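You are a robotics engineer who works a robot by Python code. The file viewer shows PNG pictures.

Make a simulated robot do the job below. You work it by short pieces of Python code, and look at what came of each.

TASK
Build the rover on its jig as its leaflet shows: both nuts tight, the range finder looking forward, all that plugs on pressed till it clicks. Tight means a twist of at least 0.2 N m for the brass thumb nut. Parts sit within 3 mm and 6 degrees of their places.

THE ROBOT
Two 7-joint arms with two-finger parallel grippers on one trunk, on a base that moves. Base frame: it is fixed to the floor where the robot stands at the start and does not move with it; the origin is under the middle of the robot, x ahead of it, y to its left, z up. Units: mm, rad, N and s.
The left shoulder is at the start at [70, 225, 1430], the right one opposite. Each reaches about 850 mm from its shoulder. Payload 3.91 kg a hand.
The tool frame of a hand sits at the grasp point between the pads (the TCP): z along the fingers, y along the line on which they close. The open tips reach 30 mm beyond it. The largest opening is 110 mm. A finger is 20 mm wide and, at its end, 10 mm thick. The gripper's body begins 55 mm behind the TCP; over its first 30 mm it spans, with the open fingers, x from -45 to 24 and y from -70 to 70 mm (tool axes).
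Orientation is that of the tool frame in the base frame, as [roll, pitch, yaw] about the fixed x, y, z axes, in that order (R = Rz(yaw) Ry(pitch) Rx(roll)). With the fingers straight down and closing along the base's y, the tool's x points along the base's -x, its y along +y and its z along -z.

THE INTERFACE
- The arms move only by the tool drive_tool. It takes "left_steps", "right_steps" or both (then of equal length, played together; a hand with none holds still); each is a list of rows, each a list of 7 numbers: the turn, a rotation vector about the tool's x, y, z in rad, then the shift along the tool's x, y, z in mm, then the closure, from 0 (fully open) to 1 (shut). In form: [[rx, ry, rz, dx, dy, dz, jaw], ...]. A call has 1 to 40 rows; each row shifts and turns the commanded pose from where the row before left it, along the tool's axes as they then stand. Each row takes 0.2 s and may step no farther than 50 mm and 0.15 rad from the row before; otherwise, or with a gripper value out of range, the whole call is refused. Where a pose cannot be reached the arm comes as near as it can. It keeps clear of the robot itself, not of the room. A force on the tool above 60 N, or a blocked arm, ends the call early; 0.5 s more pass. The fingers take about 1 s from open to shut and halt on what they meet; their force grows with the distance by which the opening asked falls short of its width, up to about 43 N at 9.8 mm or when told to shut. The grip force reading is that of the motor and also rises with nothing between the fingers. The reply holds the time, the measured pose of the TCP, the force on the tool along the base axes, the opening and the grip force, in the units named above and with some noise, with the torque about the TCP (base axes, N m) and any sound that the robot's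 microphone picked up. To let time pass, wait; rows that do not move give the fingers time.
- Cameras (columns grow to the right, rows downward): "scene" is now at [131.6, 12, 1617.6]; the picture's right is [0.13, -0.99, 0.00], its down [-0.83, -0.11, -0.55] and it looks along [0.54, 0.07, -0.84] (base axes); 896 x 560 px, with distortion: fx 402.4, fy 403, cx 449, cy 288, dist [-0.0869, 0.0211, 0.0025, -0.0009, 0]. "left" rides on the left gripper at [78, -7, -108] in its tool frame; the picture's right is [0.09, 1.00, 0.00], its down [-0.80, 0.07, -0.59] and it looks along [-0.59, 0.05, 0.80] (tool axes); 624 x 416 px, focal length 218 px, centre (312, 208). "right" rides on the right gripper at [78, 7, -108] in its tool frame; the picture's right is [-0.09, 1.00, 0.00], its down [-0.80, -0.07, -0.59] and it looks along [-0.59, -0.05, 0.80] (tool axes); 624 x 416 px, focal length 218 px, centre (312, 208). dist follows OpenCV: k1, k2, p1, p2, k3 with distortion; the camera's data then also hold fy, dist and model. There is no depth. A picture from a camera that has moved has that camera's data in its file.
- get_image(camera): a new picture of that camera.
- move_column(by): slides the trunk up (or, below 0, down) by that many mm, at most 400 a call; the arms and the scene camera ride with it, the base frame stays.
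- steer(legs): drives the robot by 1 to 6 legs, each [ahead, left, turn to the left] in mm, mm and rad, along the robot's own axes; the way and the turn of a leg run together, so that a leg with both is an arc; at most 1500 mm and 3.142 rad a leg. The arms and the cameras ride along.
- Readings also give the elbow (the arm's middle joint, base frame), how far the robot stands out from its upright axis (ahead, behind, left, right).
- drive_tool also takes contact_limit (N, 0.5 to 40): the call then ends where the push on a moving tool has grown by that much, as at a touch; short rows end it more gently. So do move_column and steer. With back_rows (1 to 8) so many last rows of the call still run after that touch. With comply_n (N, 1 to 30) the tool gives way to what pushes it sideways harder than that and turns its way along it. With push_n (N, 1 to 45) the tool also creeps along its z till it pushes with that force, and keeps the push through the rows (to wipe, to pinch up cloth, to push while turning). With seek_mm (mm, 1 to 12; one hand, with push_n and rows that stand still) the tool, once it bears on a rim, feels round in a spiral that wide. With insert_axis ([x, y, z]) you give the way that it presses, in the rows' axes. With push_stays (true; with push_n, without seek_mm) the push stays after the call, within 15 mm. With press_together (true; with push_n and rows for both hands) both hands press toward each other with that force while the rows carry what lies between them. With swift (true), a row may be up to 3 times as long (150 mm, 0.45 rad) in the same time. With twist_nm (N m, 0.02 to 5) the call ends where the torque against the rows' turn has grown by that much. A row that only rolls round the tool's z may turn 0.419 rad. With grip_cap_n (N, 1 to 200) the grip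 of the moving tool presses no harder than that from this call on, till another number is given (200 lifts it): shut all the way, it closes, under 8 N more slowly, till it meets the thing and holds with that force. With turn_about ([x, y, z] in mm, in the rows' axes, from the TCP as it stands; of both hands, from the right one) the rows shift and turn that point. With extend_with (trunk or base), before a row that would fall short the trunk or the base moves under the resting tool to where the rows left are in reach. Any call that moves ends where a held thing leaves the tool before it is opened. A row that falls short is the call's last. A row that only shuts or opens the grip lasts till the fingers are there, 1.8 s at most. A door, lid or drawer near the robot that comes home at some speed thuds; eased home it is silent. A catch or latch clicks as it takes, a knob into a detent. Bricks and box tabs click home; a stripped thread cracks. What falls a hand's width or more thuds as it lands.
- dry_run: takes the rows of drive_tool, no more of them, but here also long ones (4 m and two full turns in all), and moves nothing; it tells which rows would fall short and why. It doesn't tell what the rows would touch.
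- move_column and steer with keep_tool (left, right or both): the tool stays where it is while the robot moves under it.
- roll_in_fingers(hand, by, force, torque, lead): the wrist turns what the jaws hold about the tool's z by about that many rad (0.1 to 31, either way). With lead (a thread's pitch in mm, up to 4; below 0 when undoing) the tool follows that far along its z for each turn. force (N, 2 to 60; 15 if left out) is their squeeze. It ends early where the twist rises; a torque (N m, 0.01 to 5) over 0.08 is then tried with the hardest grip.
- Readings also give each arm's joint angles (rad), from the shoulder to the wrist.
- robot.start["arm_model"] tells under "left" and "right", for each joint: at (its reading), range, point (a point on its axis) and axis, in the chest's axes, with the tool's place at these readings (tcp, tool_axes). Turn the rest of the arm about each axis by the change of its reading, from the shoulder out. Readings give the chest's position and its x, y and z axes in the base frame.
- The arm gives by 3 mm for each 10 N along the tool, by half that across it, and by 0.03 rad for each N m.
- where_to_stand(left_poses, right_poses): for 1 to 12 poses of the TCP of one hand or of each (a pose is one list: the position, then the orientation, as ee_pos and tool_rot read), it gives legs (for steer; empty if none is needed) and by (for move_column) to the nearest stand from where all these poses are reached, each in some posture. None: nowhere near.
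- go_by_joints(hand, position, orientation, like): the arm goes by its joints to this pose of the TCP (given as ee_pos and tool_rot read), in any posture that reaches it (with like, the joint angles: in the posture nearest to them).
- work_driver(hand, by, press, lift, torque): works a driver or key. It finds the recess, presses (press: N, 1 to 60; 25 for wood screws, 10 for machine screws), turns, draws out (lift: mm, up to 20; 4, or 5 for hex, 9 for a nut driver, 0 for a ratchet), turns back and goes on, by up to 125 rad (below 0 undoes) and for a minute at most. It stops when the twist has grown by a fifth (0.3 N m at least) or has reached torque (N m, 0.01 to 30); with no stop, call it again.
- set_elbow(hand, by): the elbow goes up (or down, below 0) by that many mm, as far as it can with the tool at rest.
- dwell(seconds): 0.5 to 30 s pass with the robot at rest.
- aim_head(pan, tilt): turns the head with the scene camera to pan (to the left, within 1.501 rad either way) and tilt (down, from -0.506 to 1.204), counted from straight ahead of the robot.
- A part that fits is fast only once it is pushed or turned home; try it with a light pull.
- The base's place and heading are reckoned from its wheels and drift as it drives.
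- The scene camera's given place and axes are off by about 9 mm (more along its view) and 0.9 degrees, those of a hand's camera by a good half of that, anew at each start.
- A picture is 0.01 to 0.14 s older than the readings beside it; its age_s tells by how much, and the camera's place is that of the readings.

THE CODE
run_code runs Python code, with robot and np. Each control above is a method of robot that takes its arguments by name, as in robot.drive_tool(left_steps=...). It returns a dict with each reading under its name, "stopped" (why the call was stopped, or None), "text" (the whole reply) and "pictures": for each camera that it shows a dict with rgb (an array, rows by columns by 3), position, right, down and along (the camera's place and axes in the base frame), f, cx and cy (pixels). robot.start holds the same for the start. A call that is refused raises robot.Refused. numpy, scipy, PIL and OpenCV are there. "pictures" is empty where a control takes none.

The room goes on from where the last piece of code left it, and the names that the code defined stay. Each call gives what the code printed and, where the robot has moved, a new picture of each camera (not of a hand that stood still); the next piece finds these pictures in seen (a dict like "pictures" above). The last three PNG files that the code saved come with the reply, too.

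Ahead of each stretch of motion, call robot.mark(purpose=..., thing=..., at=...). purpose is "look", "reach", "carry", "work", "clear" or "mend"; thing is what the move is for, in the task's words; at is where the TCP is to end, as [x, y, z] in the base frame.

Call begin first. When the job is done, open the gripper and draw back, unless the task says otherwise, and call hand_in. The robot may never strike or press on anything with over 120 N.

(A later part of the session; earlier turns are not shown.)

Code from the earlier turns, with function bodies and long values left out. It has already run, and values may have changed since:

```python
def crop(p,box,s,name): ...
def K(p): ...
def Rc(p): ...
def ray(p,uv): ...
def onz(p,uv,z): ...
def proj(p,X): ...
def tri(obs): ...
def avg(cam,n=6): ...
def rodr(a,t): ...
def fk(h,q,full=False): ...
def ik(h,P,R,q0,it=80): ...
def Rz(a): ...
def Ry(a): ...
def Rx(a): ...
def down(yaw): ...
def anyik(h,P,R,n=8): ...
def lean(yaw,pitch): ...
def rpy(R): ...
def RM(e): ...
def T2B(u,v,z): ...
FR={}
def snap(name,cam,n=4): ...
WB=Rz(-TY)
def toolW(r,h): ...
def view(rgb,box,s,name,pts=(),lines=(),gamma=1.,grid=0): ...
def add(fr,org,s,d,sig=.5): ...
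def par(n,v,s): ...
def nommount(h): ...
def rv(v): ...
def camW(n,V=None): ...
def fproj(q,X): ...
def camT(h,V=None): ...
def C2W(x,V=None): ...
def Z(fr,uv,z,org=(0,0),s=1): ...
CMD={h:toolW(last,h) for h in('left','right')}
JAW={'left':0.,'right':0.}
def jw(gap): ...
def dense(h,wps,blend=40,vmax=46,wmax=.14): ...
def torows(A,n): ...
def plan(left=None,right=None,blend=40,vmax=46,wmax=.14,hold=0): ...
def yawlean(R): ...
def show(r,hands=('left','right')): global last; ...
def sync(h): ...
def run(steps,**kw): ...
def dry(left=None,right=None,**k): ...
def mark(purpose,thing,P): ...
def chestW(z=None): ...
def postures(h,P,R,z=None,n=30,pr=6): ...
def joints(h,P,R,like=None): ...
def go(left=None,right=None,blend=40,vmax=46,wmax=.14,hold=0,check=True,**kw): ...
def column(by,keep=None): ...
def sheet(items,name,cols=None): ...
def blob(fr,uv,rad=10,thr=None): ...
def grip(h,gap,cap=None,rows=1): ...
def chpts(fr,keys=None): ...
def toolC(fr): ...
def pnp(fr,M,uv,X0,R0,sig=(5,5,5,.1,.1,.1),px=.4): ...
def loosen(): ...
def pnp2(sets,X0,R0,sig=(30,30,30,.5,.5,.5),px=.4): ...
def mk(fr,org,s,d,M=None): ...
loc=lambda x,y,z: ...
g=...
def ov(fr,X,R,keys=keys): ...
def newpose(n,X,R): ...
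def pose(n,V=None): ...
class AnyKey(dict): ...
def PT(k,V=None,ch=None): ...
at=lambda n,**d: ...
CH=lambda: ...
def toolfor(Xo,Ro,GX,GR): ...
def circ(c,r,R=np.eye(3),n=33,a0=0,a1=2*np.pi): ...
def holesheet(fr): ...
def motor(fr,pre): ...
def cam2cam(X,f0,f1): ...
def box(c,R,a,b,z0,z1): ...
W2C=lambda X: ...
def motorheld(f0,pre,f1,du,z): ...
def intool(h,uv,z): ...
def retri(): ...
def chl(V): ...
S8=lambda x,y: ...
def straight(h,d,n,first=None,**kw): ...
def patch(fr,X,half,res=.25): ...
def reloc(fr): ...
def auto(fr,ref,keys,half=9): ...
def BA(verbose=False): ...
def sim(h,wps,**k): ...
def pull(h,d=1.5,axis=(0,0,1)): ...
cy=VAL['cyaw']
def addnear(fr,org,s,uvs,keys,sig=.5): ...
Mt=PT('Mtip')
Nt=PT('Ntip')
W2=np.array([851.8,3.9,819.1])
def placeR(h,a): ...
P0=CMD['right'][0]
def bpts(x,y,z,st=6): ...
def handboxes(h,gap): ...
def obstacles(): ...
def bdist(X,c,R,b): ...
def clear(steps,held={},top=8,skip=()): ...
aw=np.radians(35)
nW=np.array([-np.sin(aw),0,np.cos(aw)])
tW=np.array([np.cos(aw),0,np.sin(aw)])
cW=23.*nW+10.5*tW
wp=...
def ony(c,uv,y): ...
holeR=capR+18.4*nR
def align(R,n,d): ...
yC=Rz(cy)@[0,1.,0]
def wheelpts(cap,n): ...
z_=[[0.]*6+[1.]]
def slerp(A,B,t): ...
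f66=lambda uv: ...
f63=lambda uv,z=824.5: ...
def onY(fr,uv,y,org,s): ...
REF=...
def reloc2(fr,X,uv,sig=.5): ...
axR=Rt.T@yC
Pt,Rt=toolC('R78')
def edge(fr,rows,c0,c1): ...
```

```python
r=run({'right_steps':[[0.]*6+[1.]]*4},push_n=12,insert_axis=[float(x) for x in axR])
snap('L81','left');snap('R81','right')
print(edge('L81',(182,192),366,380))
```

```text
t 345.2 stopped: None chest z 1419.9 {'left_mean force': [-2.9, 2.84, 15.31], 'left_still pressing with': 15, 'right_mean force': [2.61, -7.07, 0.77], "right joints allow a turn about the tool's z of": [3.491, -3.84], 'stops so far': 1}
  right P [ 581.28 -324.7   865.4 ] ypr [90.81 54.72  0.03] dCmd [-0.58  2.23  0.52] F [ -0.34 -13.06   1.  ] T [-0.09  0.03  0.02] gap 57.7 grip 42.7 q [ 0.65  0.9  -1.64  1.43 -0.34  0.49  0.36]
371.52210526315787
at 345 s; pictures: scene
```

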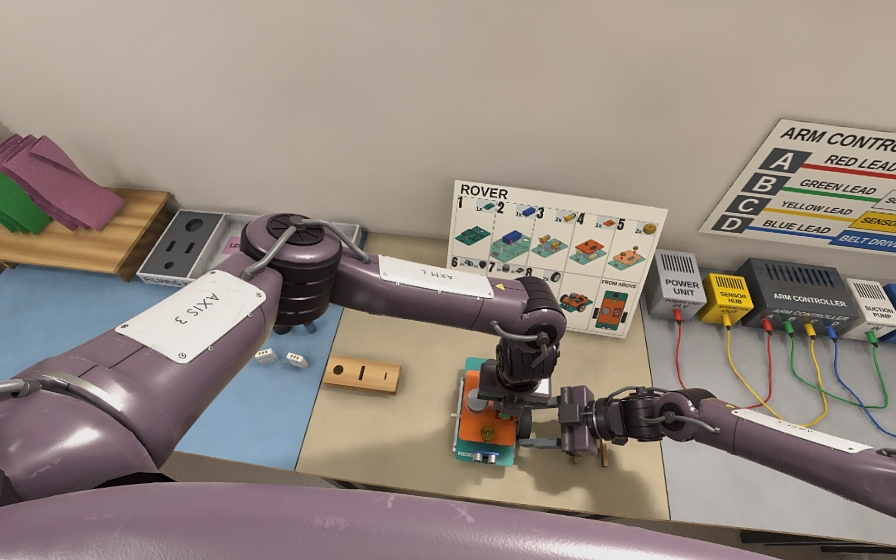

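```python
g=robot.get_image(camera='left');print(WB@g['right_wrist_force'],WB@g['left_wrist_force'])
_ob=obstacles
def obstacles():
    O=_ob();c=C2W([0,0,0])
    O['leaflet']=(np.array([815.,-320,800]),Ry(np.radians(29)),((0,10),(-215,212),(0,260)))
    O['wheelR']=(c,Rz(cy),((-49,10),(-76,-56),(-17,42)))
    return O
print(Z('S73',(281,318),830),Z('S73',(309,320),825),Z('S73',(297,358),820))
RW2=lean(np.radians(185),-aw);GW2=W2-[0,0,9.8]-RW2@cW;print(GW2)
sync('left');P0=CMD['left'][0];JAW['left']=jw(29)
wp=[(P0+[0,0,48],None,29),([700,-70,965],slerp(CMD['left'][1],RW2,.55),60),(GW2+[-20,0,75],RW2,74),(GW2+[0,0,26],RW2,74)]
clear(plan(left=wp+[(GW2,RW2,70)],blend=24),top=12);dry(left=wp+[(GW2,RW2,70)],blend=24);JAW['left']=1.
```

```text
Traceback (most recent call last):
  File "code134", line 1, in <module>
    g=robot.get_image(camera='left');print(WB@g['right_wrist_force'],WB@g['left_wrist_force'])
                                              ~^^^^^^^^^^^^^^^^^^^^^
KeyError: 'right_wrist_force'
at 345 s; pictures: none, as the robot has not moved
```

```python
r=robot.dwell(seconds=.5);show(r)
_ob=obstacles
def obstacles():
    O=_ob();c=C2W([0,0,0])
    O['leaflet']=(np.array([815.,-320,800]),Ry(np.radians(29)),((0,10),(-215,212),(0,260)))
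    O['wheelR']=(c,Rz(cy),((-49,10),(-76,-56),(-17,42)))
    return O
print(Z('S73',(281,318),830),Z('S73',(309,320),825),Z('S73',(297,358),820))
RW2=lean(np.radians(185),-aw);GW2=W2-[0,0,9.8]-RW2@cW;print(GW2)
sync('left');P0=CMD['left'][0];JAW['left']=jw(29)
wp=[(P0+[0,0,48],None,29),([700,-70,965],slerp(CMD['left'][1],RW2,.55),60),(GW2+[-20,0,75],RW2,74),(GW2+[0,0,26],RW2,74)]
clear(plan(left=wp+[(GW2,RW2,70)],blend=24),top=12);dry(left=wp+[(GW2,RW2,70)],blend=24);JAW['left']=1.
```

```text
t 345.7 stopped: None chest z 1419.9 {'left_mean force': [-2.51, 3.1, 14.84], 'left_still pressing with': 15, 'right_mean force': [4.3, -12.62, 1.64], 'stops so far': 1}
  left P [ 600.91 -261.62  915.7 ] ypr [-179.4     0.11   -0.15] dCmd [ 0.12 -0.26  0.  ] F [-1.09  3.47 13.5 ] T [ 0.    0.07 -0.04] gap 21.1 grip 43.1 q [ 1.13 -0.02 -1.87  1.3  -1.18 -0.34 -0.25]
  right P [ 581.31 -324.6   865.4 ] ypr [90.7  54.6  -0.09] dCmd [0.03 0.09 0.  ] F [ -0.76 -14.5    1.9 ] T [-0.07 -0.03  0.03] gap 57.7 grip 43.3 q [ 0.65  0.9  -1.64  1.43 -0.34  0.48  0.36]
[744.81 240.02 830.  ] [751.53 177.8  825.  ] [661.88 176.12 820.  ]
[841.34   2.98 832.3 ]
   ('left', 'tip-', 'board') -1.6 row 1 of 12
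   ('left', 'tip+', 'board') -1.4 row 1 of 12
   ('left', 'tip+', 'table') 2.0 row 12 of 12
   ('left', 'tip-', 'table') 2.0 row 12 of 12
   ('left', 'tip-', 'lidar') 6.6 row 1 of 12
   ('left', 'tip+', 'deck') 12.2 row 1 of 12
   ('left', 'tip-', 'deck') 12.3 row 1 of 12
   ('left', 'tip+', 'wheelR') 12.9 row 1 of 12
   ('left', 'f-', 'lidar') 14.3 row 1 of 12
   ('left', 'f+', 'table') 17.2 row 12 of 12
   ('left', 'f-', 'table') 17.2 row 12 of 12
   ('left', 'f+', 'board') 18.2 row 1 of 12
{'left_steps': 12} every row is in reach
at 346 s; pictures: scene
```

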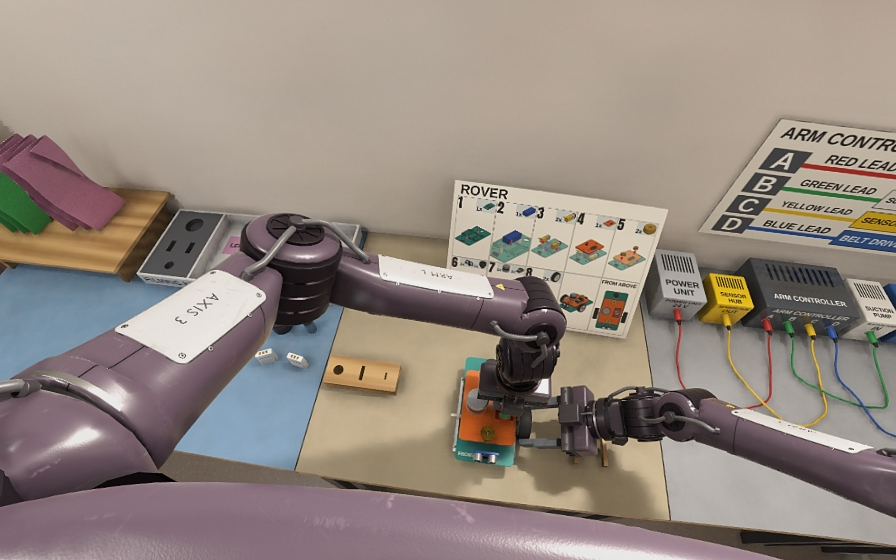

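```python
r=straight('right',-axR*4.,2)
print(edge('L81',(182,192),366,380));snap('L82','left');print(edge('L82',(182,192),366,380))
F=WB@r['right_wrist_force']
if np.linalg.norm(F)<5:
    mark('clear','driver board',P0+[0,0,48])
    r=grip('left',29);show(r)
```

```text
t 346.4 stopped: None chest z 1419.8 {'left_still pressing with': 15, "right joints allow a turn about the tool's z of": [3.491, -3.84], 'stops so far': 1}
  right P [ 581.5  -324.67  865.3 ] ypr [90.7  54.83 -0.21] dCmd [ 0.17  4.03 -0.13] F [ 0.04 -7.56  0.6 ] T [-0.1   0.01  0.07] gap 57.7 grip 43.2 q [ 0.65  0.9  -1.63  1.43 -0.34  0.49  0.36]
371.52210526315787
371.5622329059829
at 346 s; pictures: scene
```

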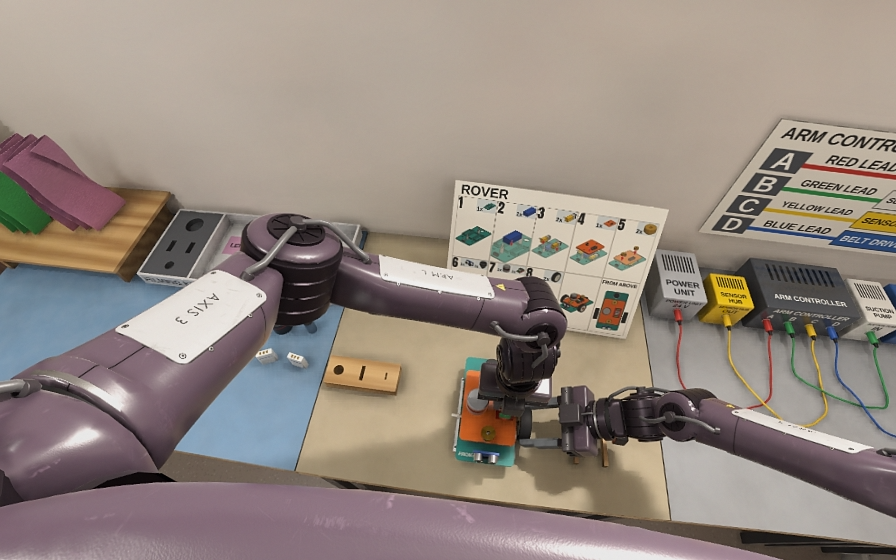

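```python
mark('clear','driver board',P0+[0,0,48])
r=run({'right_steps':[[0,0,0]+(-axR*3).tolist()+[1.]]+z_*3,'left_steps':[[0.]*6+[jw(29)]]*4})
snap('L83','left');snap('R83','right')
sheet([('L83',(220,110,420,260),4),('R83',(220,110,420,260),4)],'a.png')
```

```text
t 347.3 stopped: None chest z 1418.4 {'left_mean force': [-1.56, 0.97, 9.82], 'right_mean force': [-0.15, -3.77, -0.28], "left joints allow a turn about the tool's z of": [2.967, -5.76], "right joints allow a turn about the tool's z of": [3.491, -3.84], 'stops so far': 1}
  right P [ 581.65 -324.83  865.2 ] ypr [90.81 54.95  0.03] dCmd [ 0.28  6.86 -0.26] F [-0.39 -3.15 -0.7 ] T [-0.07  0.02  0.06] gap 57.7 grip 42.1 q [ 0.64  0.9  -1.63  1.42 -0.34  0.5   0.35]
  left P [ 600.56 -261.7   913.5 ] ypr [-179.35    0.17   -0.26] dCmd [-0.35 -0.09 -2.2 ] F [-0.94  1.83  8.  ] T [0.04 0.01 0.01] gap 28.7 grip 0.0 q [ 1.13 -0.03 -1.87  1.29 -1.17 -0.34 -0.25]
at 347 s; pictures: scene, left, a.png
```

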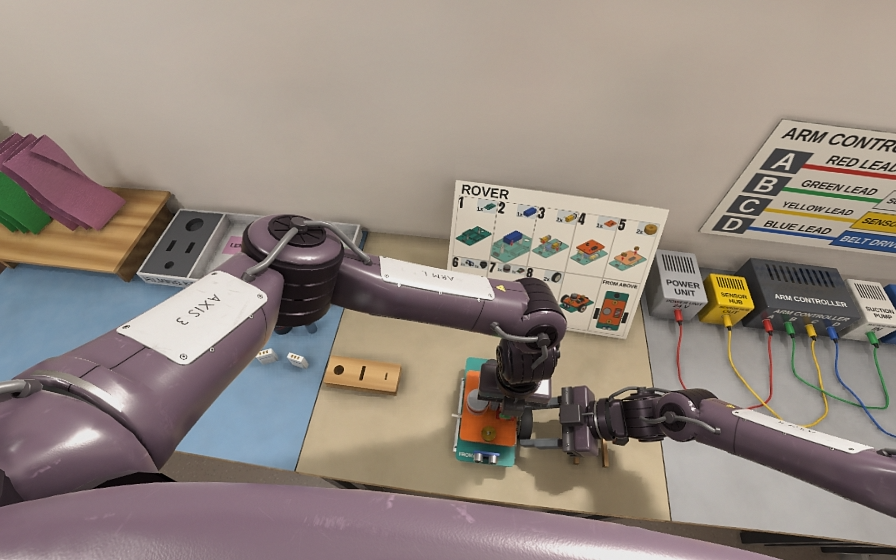

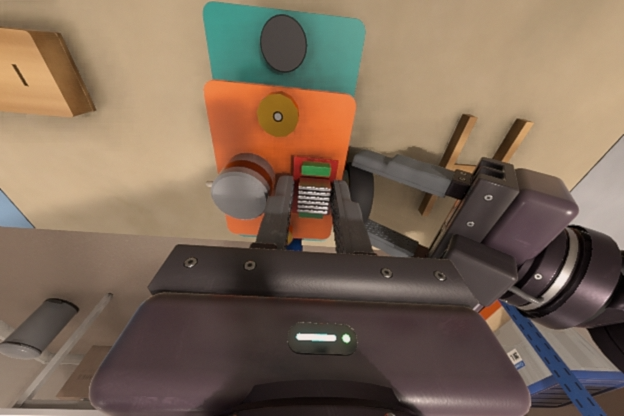

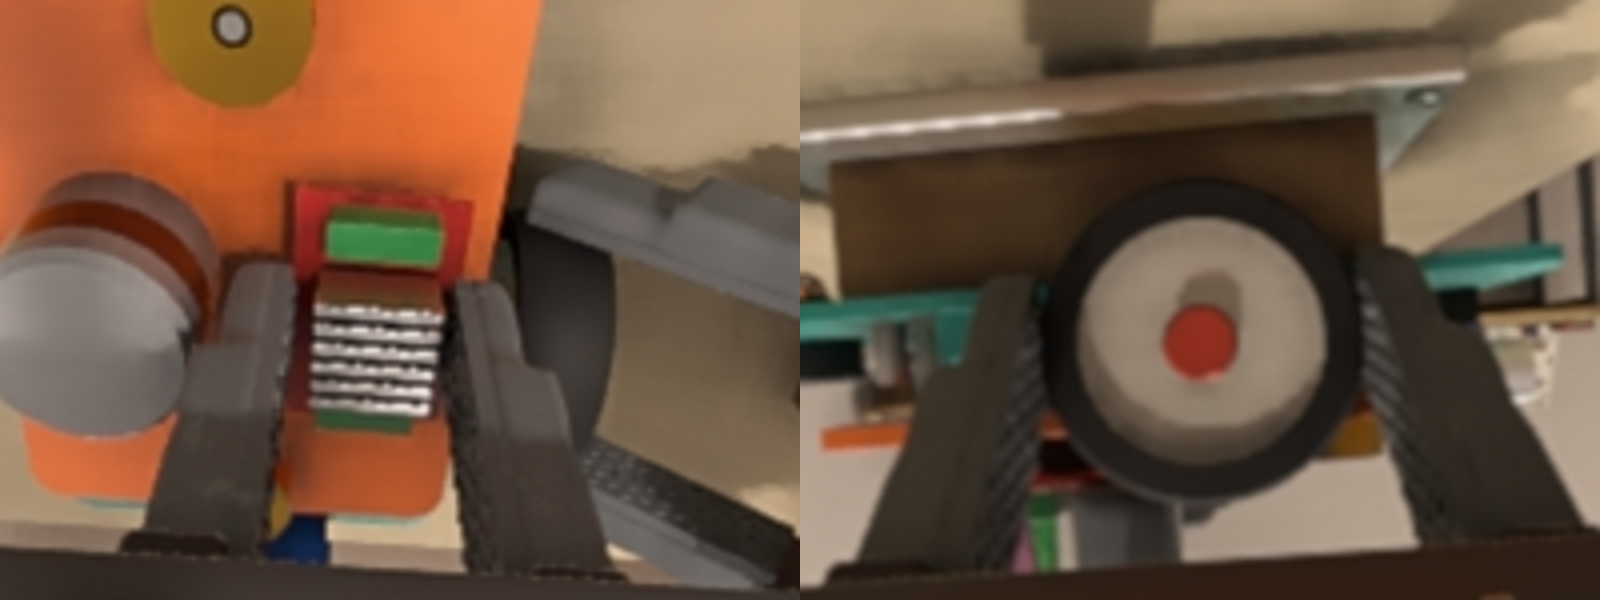

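```python
sync('right');CMD['left']=(np.array([600.9,-261.8,910.5]),CMD['left'][1]);P0=CMD['left'][0]
wp=[(P0+[0,0,56],None,29),([700,-70,968],slerp(CMD['left'][1],RW2,.55),60),(GW2+[-20,0,75],RW2,74),(GW2+[0,0,27],RW2,74)]
clear(plan(left=wp,blend=22),top=8)
mark('reach','wheel',GW2)
r=go(left=wp,blend=22,hold=1);show(r)
snap('L84','left');snap('S84','scene');snap('R84','right')
cL=camW('L84')
view(FR['L84'][1]['rgb'],(220,100,420,270),6,'a.png',pts=fproj(cL,[W2]),lines=[fproj(cL,circ(W2,29))])
```

```text
('left', 'tip-', 'board') -1.8 row 1 of 12
   ('left', 'tip+', 'board') -1.2 row 1 of 12
   ('left', 'tip+', 'deck') 6.6 row 1 of 12
   ('left', 'tip-', 'deck') 6.7 row 1 of 12
   ('left', 'tip-', 'lidar') 6.8 row 1 of 12
   ('left', 'tip+', 'wheelR') 7.8 row 1 of 12
   ('left', 'f-', 'lidar') 8.8 row 1 of 12
   ('left', 'f+', 'board') 12.6 row 1 of 12
t 350.3 stopped: None chest z 1418.7 {"left joints allow a turn about the tool's z of": [2.443, -5.411], 'stops so far': 1}
  left P [840.75   3.09 861.1 ] ypr [-175.11  -35.07    0.03] dCmd [-0.59  0.1   1.8 ] F [ 0.34 -0.23  0.4 ] T [ 0.02  0.   -0.03] gap 73.0 grip 0.1 q [ 1.16  0.42 -2.15  1.08 -0.29 -0.47 -0.84]
t 350.3 stopped: None chest z 1418.7 {"left joints allow a turn about the tool's z of": [2.443, -5.411], 'stops so far': 1}
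  left P [840.75   3.09 861.1 ] ypr [-175.11  -35.07    0.03] dCmd [-0.59  0.1   1.8 ] F [ 0.34 -0.23  0.4 ] T [ 0.02  0.   -0.03] gap 73.0 grip 0.1 q [ 1.16  0.42 -2.15  1.08 -0.29 -0.47 -0.84]
  right P [ 581.5  -324.67  865.2 ] ypr [90.76 54.95  0.09] dCmd [-0.15  0.16  0.  ] F [-1.42 -3.95 -0.6 ] T [-0.03  0.03  0.06] gap 57.7 grip 43.3 q [ 0.64  0.9  -1.63  1.43 -0.34  0.5   0.35]
at 350 s; pictures: scene, left, a.png
```

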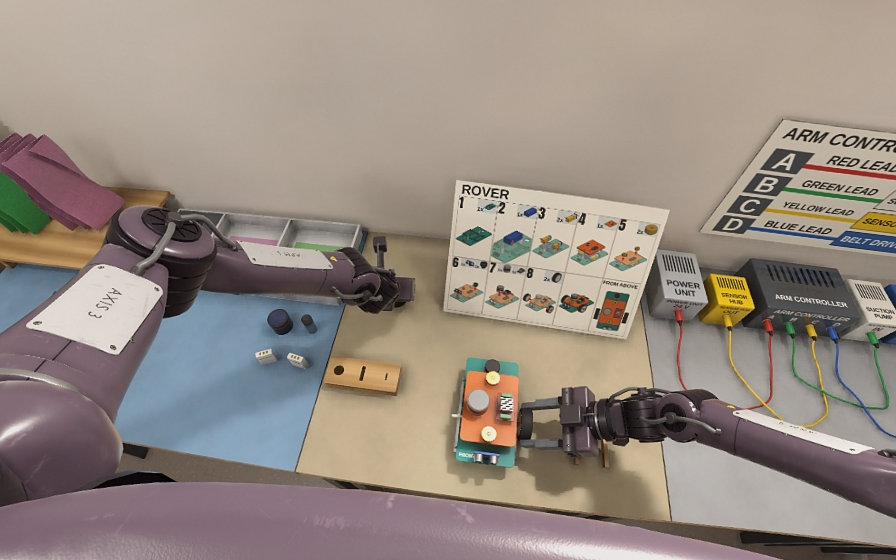

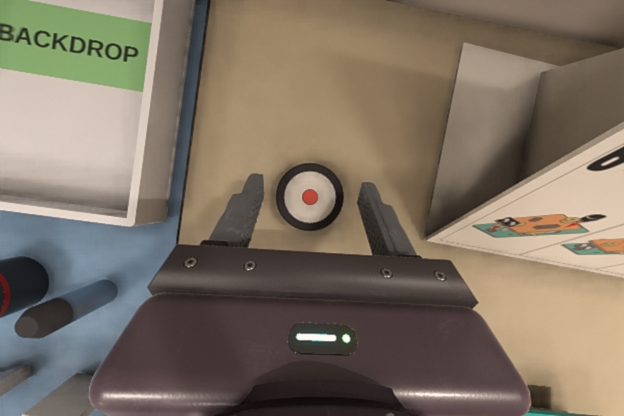

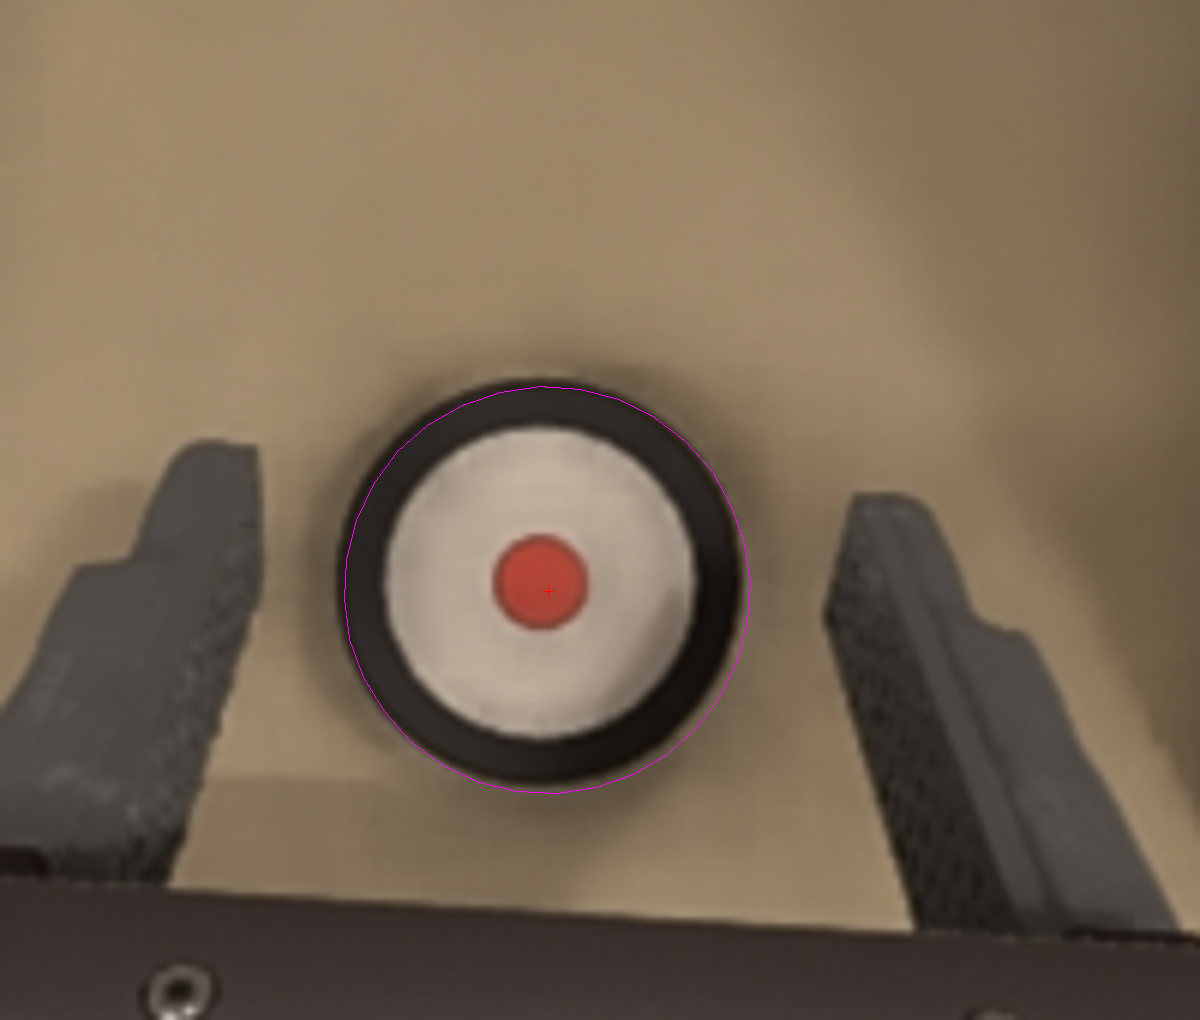

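```python
w=Z('L84',(541,582),818.4,(220,100),6);print(w,toolC('L84')[0])
CMD['left']=toolC('L84');GW2=w-[0,0,9.9]-RW2@cW;print(GW2)
r=go(left=[(GW2+[0,0,14],RW2,72),(GW2,RW2,70)],blend=6,vmax=7,contact_limit=3)
snap('L85','left');snap('R85','right')
cTL=camT('left');print(toolC('L85')[0])
sheet([('L85',(240,110,400,260),6,dict(pts=fproj(cTL,[cW-9.3*nW]),lines=[fproj(camW('L85'),circ(w,29))]))],'a.png')
```

```text
[852.95   5.16 818.4 ] [841.49   4.05 860.65]
[842.49   4.25 831.5 ]
t 352.4 stopped: stopped in row 6 (left hand): the force on the tool changed by as much as was asked; the commanded pose now lies on the row's line, as far along as the tool got chest z 1418.6 {"left joints allow a turn about the tool's z of": [2.443, -5.236], 'stops so far': 1, 'stopped in row 6 (left hand)': "the force on the tool changed by as much as was asked; the commanded pose now lies on the row's line, as far along as the tool got"}
  left P [843.67   3.52 830.1 ] ypr [-174.99  -35.01    0.09] dCmd [ 1.18 -0.72 -1.4 ] F [ 1.01 -0.15  1.1 ] T [-0.01  0.   -0.02] gap 70.1 grip 0.0 q [ 1.08  0.35 -2.16  0.92 -0.25 -0.41 -0.85]
[844.31   3.68 831.44]
at 352 s; pictures: scene, left, a.png
```

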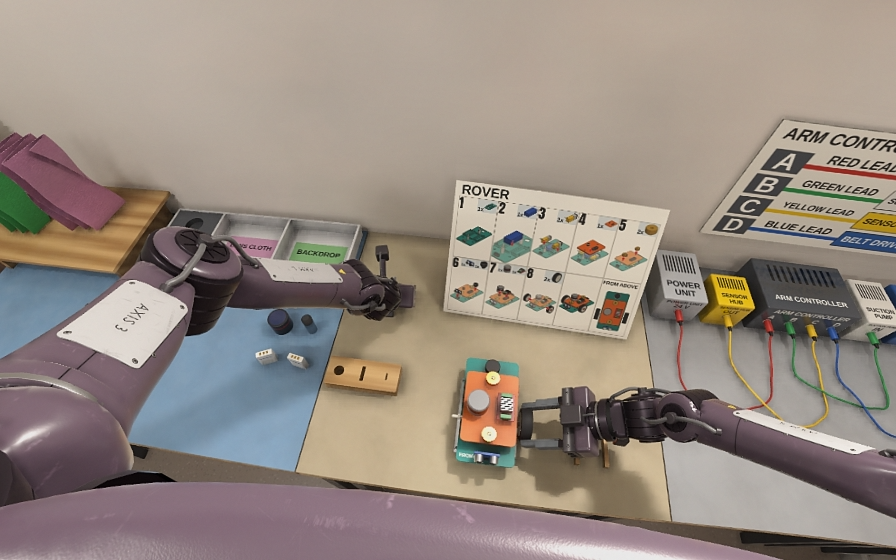

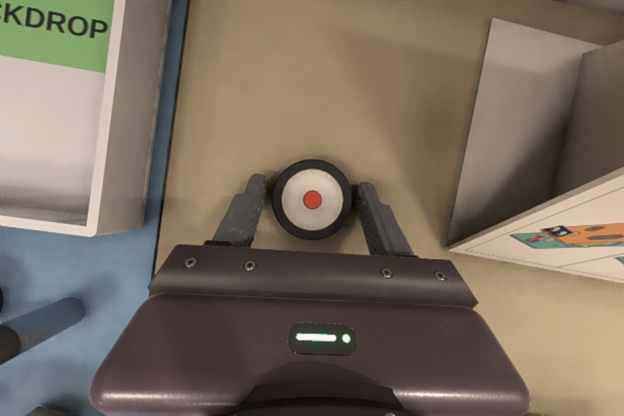

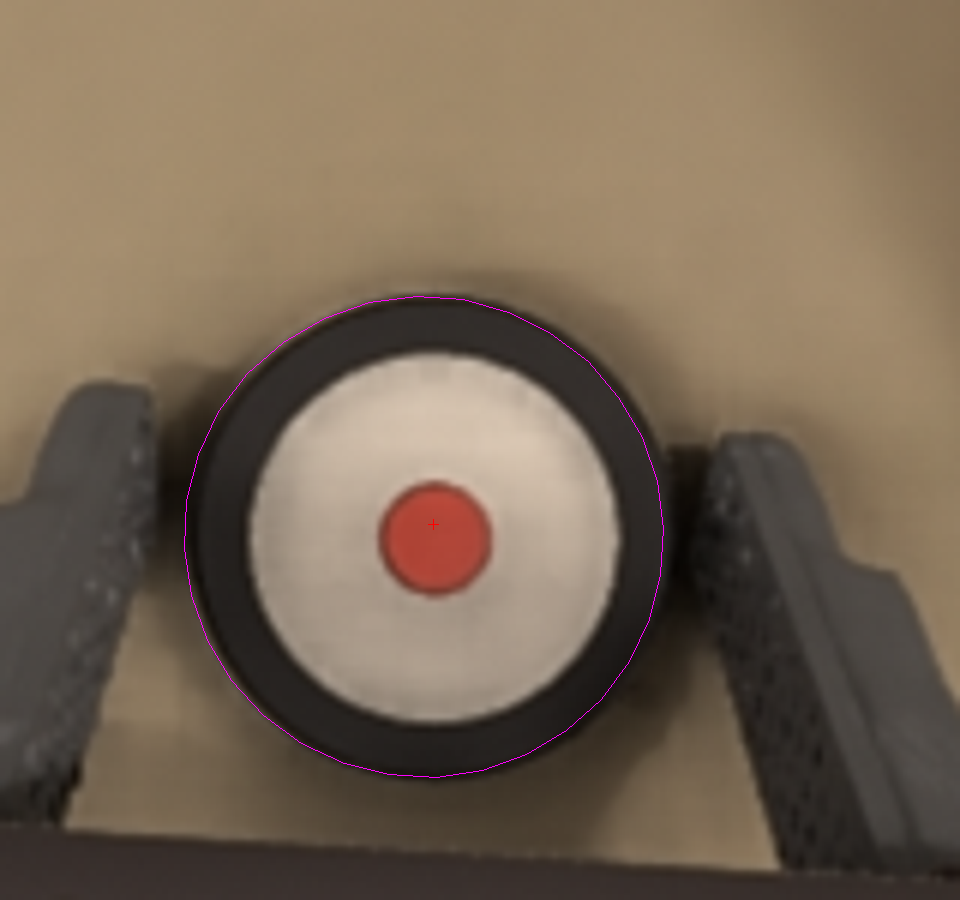

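```python
r=run({'left_steps':[[0,0,0]+(-nW*1.4-tW*1.4).tolist()+[jw(66)],[0.]*6+[1.]]},grip_cap_n=200)
snap('L86','left')
sheet([('L86',(240,110,400,260),6,dict(pts=fproj(cTL,[cW-9.3*nW])))],'a.png')
def capc(fr):
    a=FR[fr][1]['rgb'][170:225,285:345].astype(float);m=np.clip((a[...,0]-a[...,1])/(a.sum(2)+30)-.12,0,.1);yy,xx=np.mgrid[170:225,285:345];return np.array([(m*xx).sum(),(m*yy).sum()])/m.sum()+.5
print(capc('L86'),capc('R72'),np.array([401,428])/5+[240,110])
```

```text
t 353.5 stopped: None chest z 1418.7 {"left joints allow a turn about the tool's z of": [2.443, -5.236], 'stops so far': 1}
  left P [841.26   4.5  830.6 ] ypr [-175.33  -34.66   -0.21] dCmd [-1.02  1.09 -0.9 ] F [-1.32  0.16  0.3 ] T [ 0.02 -0.01 -0.01] gap 57.3 grip 43.4 q [ 1.08  0.35 -2.15  0.94 -0.26 -0.42 -0.85]
[312.41 197.14] [320.12 195.66] [320.2 195.6]
at 354 s; pictures: scene, left, a.png
```

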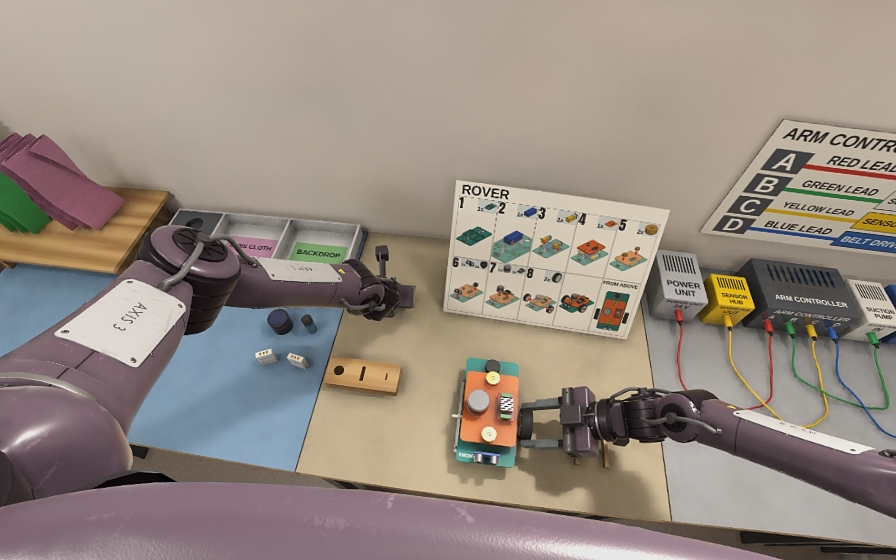

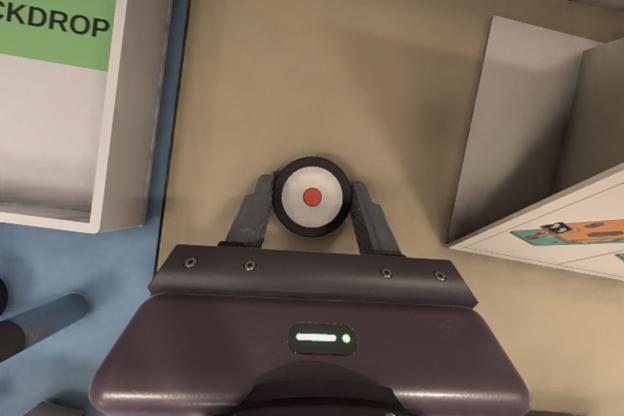

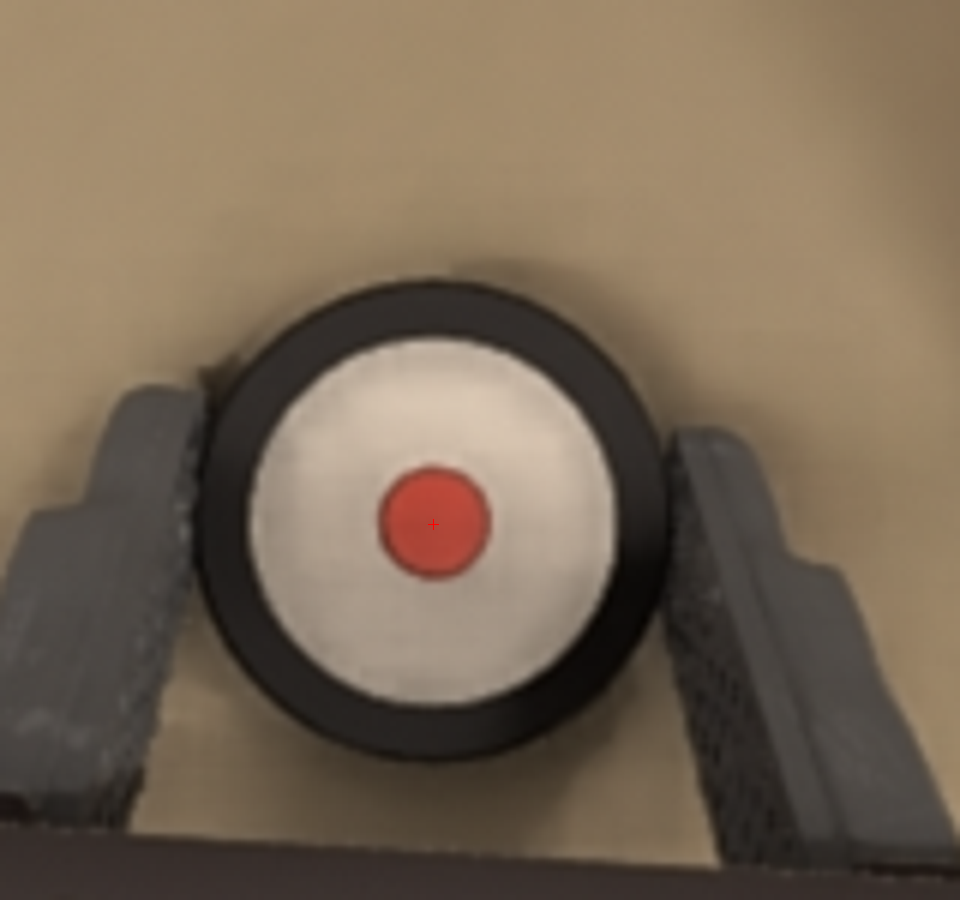

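```python
Pt,Rt=toolC('L86');nL=Rt.T@[0,0,-1.];capL=Rt.T@(Z('L86',capc('L86'),818.4)-Pt);print(Pt,nL,capL,capL@nL)
holeL=capL+18.4*nL
RP2=align(placeR('left',aw),nL,-yC);print(yawlean(RP2))
PP2=Nt+yC*22-RP2@holeL;print(PP2)
CMD['left']=(Pt,CMD['left'][1]);R0_=CMD['left'][1]
wl=[(Pt+[-6,0,45],None,None),([680,-70,925],slerp(R0_,RP2,.62),None),(PP2+[0,0,46],RP2,None)]
s=plan(left=wl+[(PP2-yC*4,RP2,None),(PP2-yC*35,RP2,None)],blend=24)
clear(s,held={'left':wheelpts(capL,nL)},top=14,skip=('shaftL',));print(robot.dry_run(**s)['text'])
sim('left',wl,blend=24)
```

```text
[843.11   5.19 832.14] [-0.57  0.    0.82] [ 0.91  0.12 17.34] 13.738072358378504
[-89.45  55.29   0.  ]
[ 578.58 -111.53  865.74]
   ('left', 'held', 'chassis') 3.0 row 19 of 19
   ('left', 'held', 'deck') 8.9 row 19 of 19
   ('left', 'held', 'table') 10.7 row 1 of 19
   ('left', 'tip+', 'deck') 10.7 row 19 of 19
   ('left', 'tip-', 'deck') 10.8 row 19 of 19
   ('left', 'held', 'lidar') 11.9 row 19 of 19
   ('left', 'tip+', 'chassis') 12.2 row 19 of 19
   ('left', 'tip-', 'chassis') 12.2 row 19 of 19
   ('left', 'tip-', 'table') 12.7 row 1 of 19
   ('left', 'tip+', 'table') 12.7 row 1 of 19
   ('left', 'held', 'jig') 12.9 row 19 of 19
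   ('left', 'tip+', 'lidar') 19.5 row 19 of 19
   ('left', 'tip-', 'lidar') 19.5 row 19 of 19
   ('left', 'tip+', 'jig') 21.9 row 19 of 19
every row is in reach
[840.   5. 854.] [ 1.14  0.41 -2.15  1.04 -0.28 -0.45 -0.85] 0.0 [ 557.  134. 1290.]
[829.   1. 879.] [ 1.19  0.49 -2.11  1.19 -0.37 -0.47 -0.79] 0.0 [ 556.  155. 1309.]
[812.  -7. 885.] [ 1.19  0.52 -2.04  1.24 -0.46 -0.44 -0.7 ] 0.0 [ 552.  165. 1311.]
[795. -15. 890.] [ 1.18  0.56 -1.98  1.29 -0.53 -0.39 -0.6 ] 0.0 [ 547.  174. 1312.]
[778. -23. 895.] [ 1.17  0.6  -1.92  1.34 -0.6  -0.34 -0.51] 0.0 [ 542.  183. 1313.]
[761. -31. 900.] [ 1.16  0.63 -1.87  1.38 -0.65 -0.28 -0.41] 0.0 [ 536.  191. 1312.]
[744. -39. 905.] [ 1.14  0.66 -1.83  1.41 -0.68 -0.22 -0.32] 0.0 [ 529.  199. 1311.]
[727. -47. 911.] [ 1.12  0.7  -1.79  1.45 -0.71 -0.16 -0.23] 0.0 [ 521.  207. 1309.]
[711. -55. 916.] [ 1.09  0.73 -1.75  1.49 -0.72 -0.1  -0.14] 0.0 [ 513.  216. 1307.]
[694. -63. 921.] [ 1.06  0.77 -1.71  1.52 -0.72 -0.04 -0.05] 0.0 [ 503.  224. 1304.]
[676. -71. 924.] [ 1.01  0.8  -1.68  1.55 -0.7   0.02  0.03] 0.0 [ 493.  232. 1300.]
[659. -79. 922.] [ 0.96  0.83 -1.65  1.57 -0.67  0.08  0.1 ] 0.0 [ 481.  238. 1294.]
[641. -86. 920.] [ 0.9   0.86 -1.63  1.59 -0.62  0.14  0.17] 0.0 [ 469.  243. 1287.]
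[623. -93. 918.] [ 0.83  0.88 -1.6   1.6  -0.56  0.2   0.24] 0.0 [ 456.  248. 1280.]
[ 605. -101.  915.] [ 0.75  0.9  -1.58  1.61 -0.5   0.26  0.31] 0.0 [ 443.  252. 1273.]
[ 587. -108.  913.] [ 0.68  0.92 -1.55  1.62 -0.43  0.32  0.38] 0.0 [ 429.  255. 1265.]
[ 579. -112.  912.] [ 0.63  0.92 -1.54  1.62 -0.39  0.34  0.42] 0.0 [ 422.  256. 1261.]
at 354 s; pictures: scene
```

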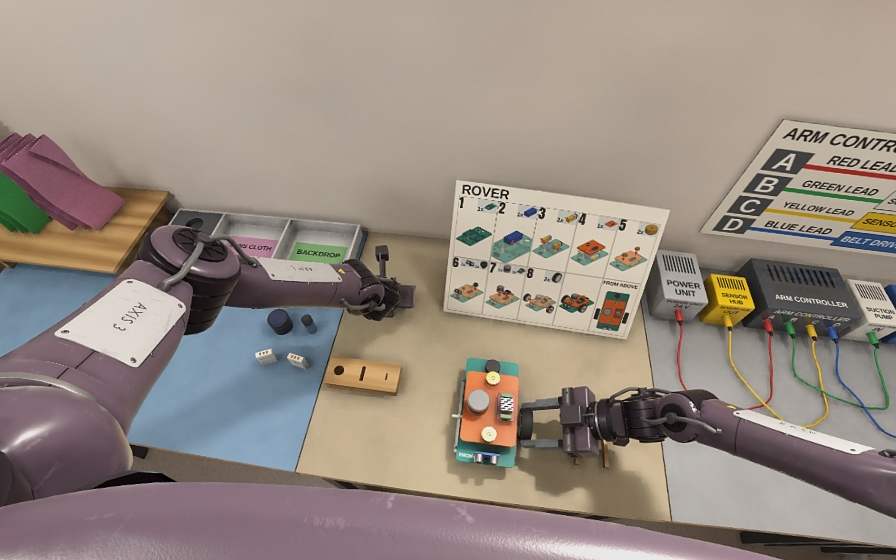

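```python
mark('carry','wheel',PP2-yC*34)
r=go(left=wl,blend=24,hold=1);show(r)
snap('L87','left');snap('R87','right');snap('S87','scene')
print(capc('L87'))
mir=lambda X:C2W(W2C(X)*[1,-1,1])
view(FR['L87'][1]['rgb'],(210,80,450,240),7,'a.png',pts=fproj(camW('L87'),[Nt]+[mir(v) for v in REF.values()]),gamma=.7)
```

```text
t 357.5 stopped: None chest z 1420.8 {"left joints allow a turn about the tool's z of": [3.84, -3.142], 'stops so far': 1}
  left P [ 577.89 -113.57  911.  ] ypr [-89.45  55.18   0.26] dCmd [-0.69 -2.04 -0.74] F [ 0.41 -0.04 -0.3 ] T [-0.01 -0.02  0.01] gap 57.3 grip 42.8 q [ 0.6   0.92 -1.51  1.63 -0.41  0.32  0.4 ]
t 357.5 stopped: None chest z 1420.8 {"left joints allow a turn about the tool's z of": [3.84, -3.142], 'stops so far': 1}
  left P [ 577.89 -113.57  911.  ] ypr [-89.45  55.18   0.26] dCmd [-0.69 -2.04 -0.74] F [ 0.41 -0.04 -0.3 ] T [-0.01 -0.02  0.01] gap 57.3 grip 42.8 q [ 0.6   0.92 -1.51  1.63 -0.41  0.32  0.4 ]
  right P [ 581.28 -324.7   865.5 ] ypr [90.64 54.95  0.15] dCmd [-0.38  0.14  0.3 ] F [-0.89 -1.59 -0.9 ] T [-0.03  0.04 -0.01] gap 57.7 grip 42.8 q [ 0.64  0.9  -1.64  1.42 -0.34  0.5   0.35]
[314.36 195.55]
at 357 s; pictures: scene, left, a.png
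```

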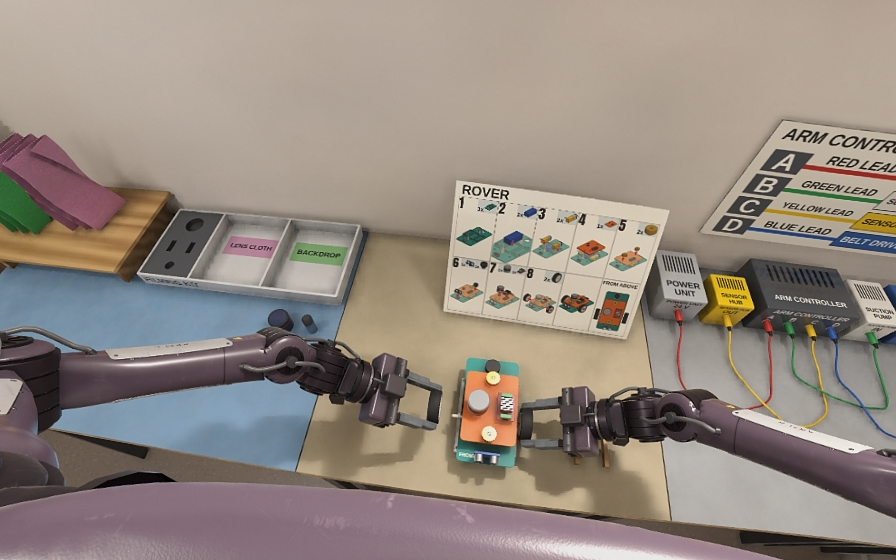

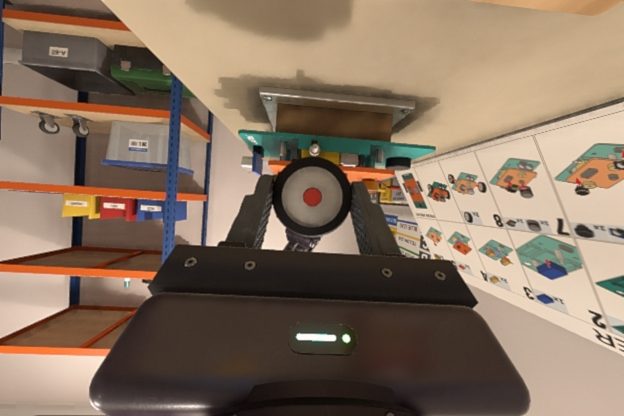

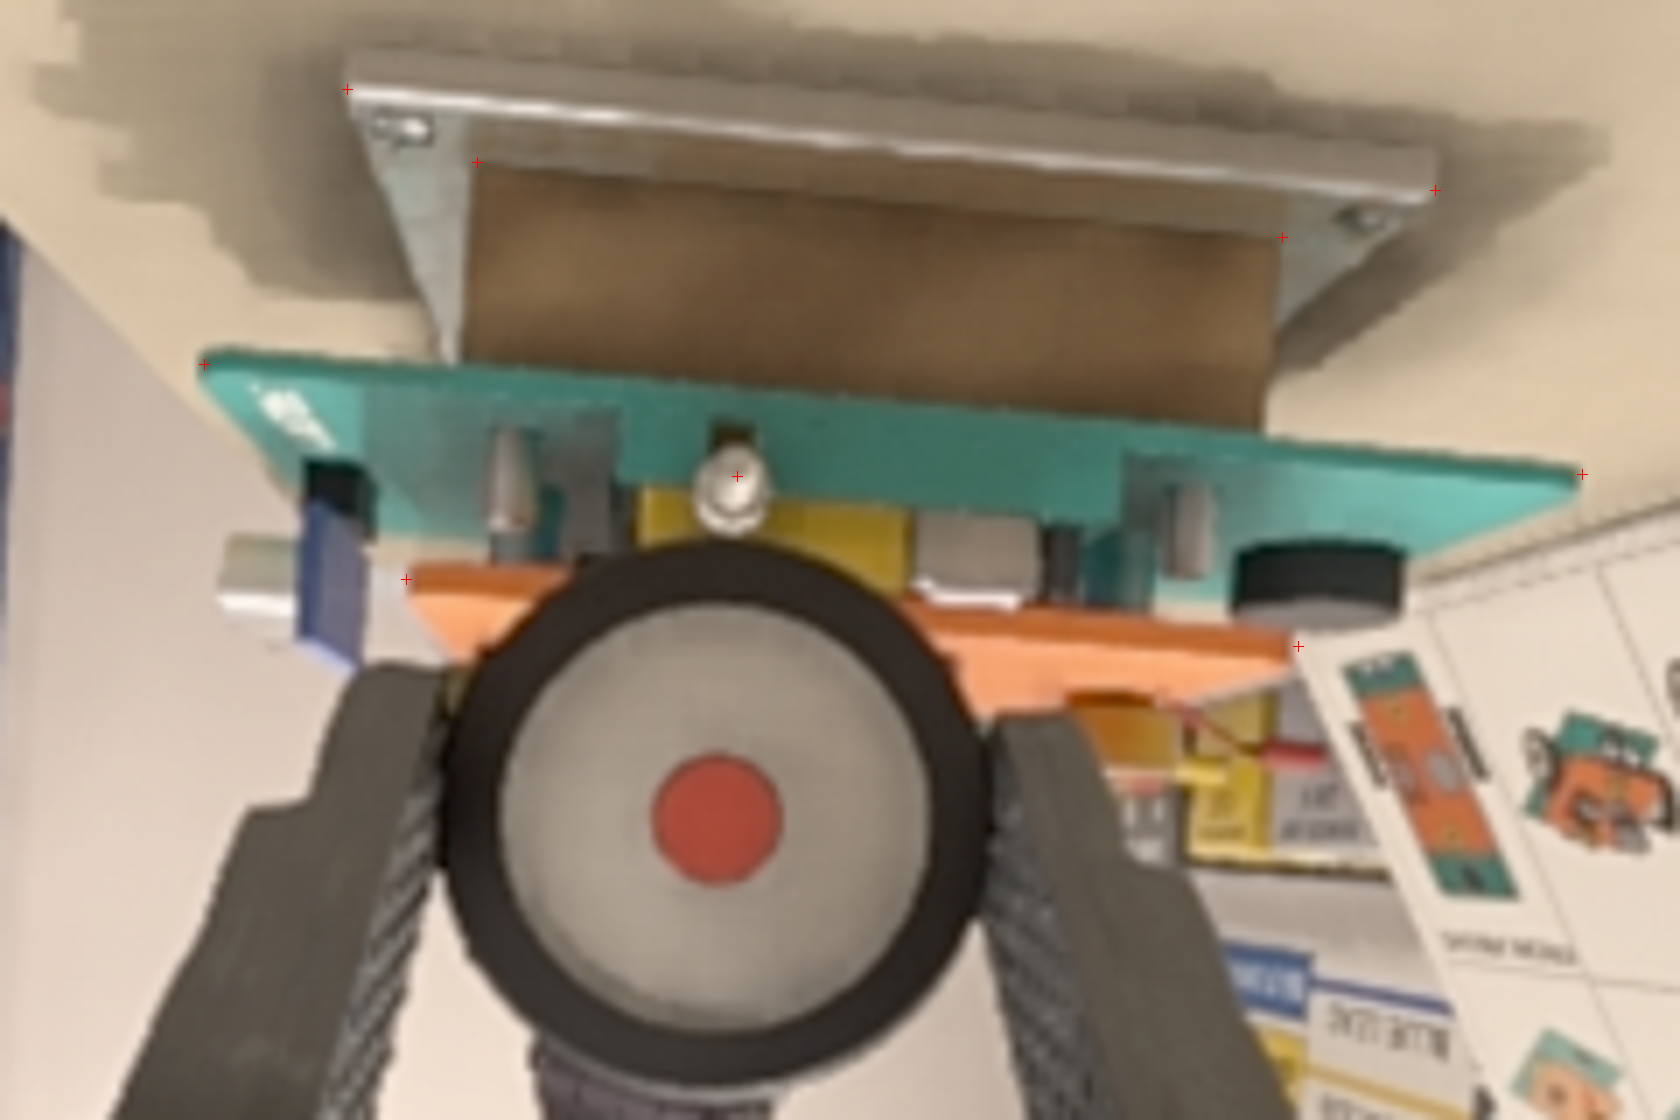

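```python
d=dict(bR=(1283,238),bF=(473,164),jR=(1437,195),jF=(347,92),cR=(1582,478),cF=(200,365),dR=(1293,648),dF=(410,578))
reloc2('L87',np.array([mir(REF[k]) for k in d]),np.array(list(d.values()))/7+[210,80])
REFL={k:onY('L87',uv,-W2C(REF[k])[1],(210,80),7) for k,uv in d.items()}
Nt2=onY('L87',(735,472),69,(210,80),7);Nc=onY('L87',(732,495),57,(210,80),7);print(W2C(Nt),W2C(Nt2),W2C(Nc),W2C(Mt))
Nt3=(Nt2+Nc+yC*12)/2
CMD['left']=toolC('L87')
T2=Nt3+yC*6-RP2@holeL
r=go(left=[(T2+yC*10+[0,0,4],RP2,None),(T2,RP2,None)],blend=8,vmax=16,hold=1)
snap('L88','left');snap('S88','scene')
view(FR['L88'][1]['rgb'],(205,100,465,250),6,'a.png',pts=fproj(camW('L88'),[Nt3]+list(REFL.values())),gamma=.7)
```

```text
reloc L87 [ 0.16 -0.05 -0.26] res [[-0.2, 0.2], [0.4, -0.0], [-0.3, -0.3], [-0.1, -0.2], [-0.1, -0.2], [0.4, 0.1], [0.6, 0.0], [-0.7, 0.3]]
[-20.07  68.98  12.41] [-20.32  69.    11.64] [-19.92  57.    11.79] [-19.49 -68.97  11.91]
t 358.8 stopped: None chest z 1419.9 {"left joints allow a turn about the tool's z of": [3.84, -3.491], 'stops so far': 1}
  left P [ 578.63 -127.76  865.5 ] ypr [-89.51  55.06   0.15] dCmd [-0.08 -0.25  0.45] F [ 0.79 -0.18 -1.2 ] T [ 0.   -0.02  0.04] gap 57.3 grip 42.6 q [ 0.59  0.79 -1.56  1.45 -0.35  0.36  0.37]
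at 359 s; pictures: scene, left, a.png
```

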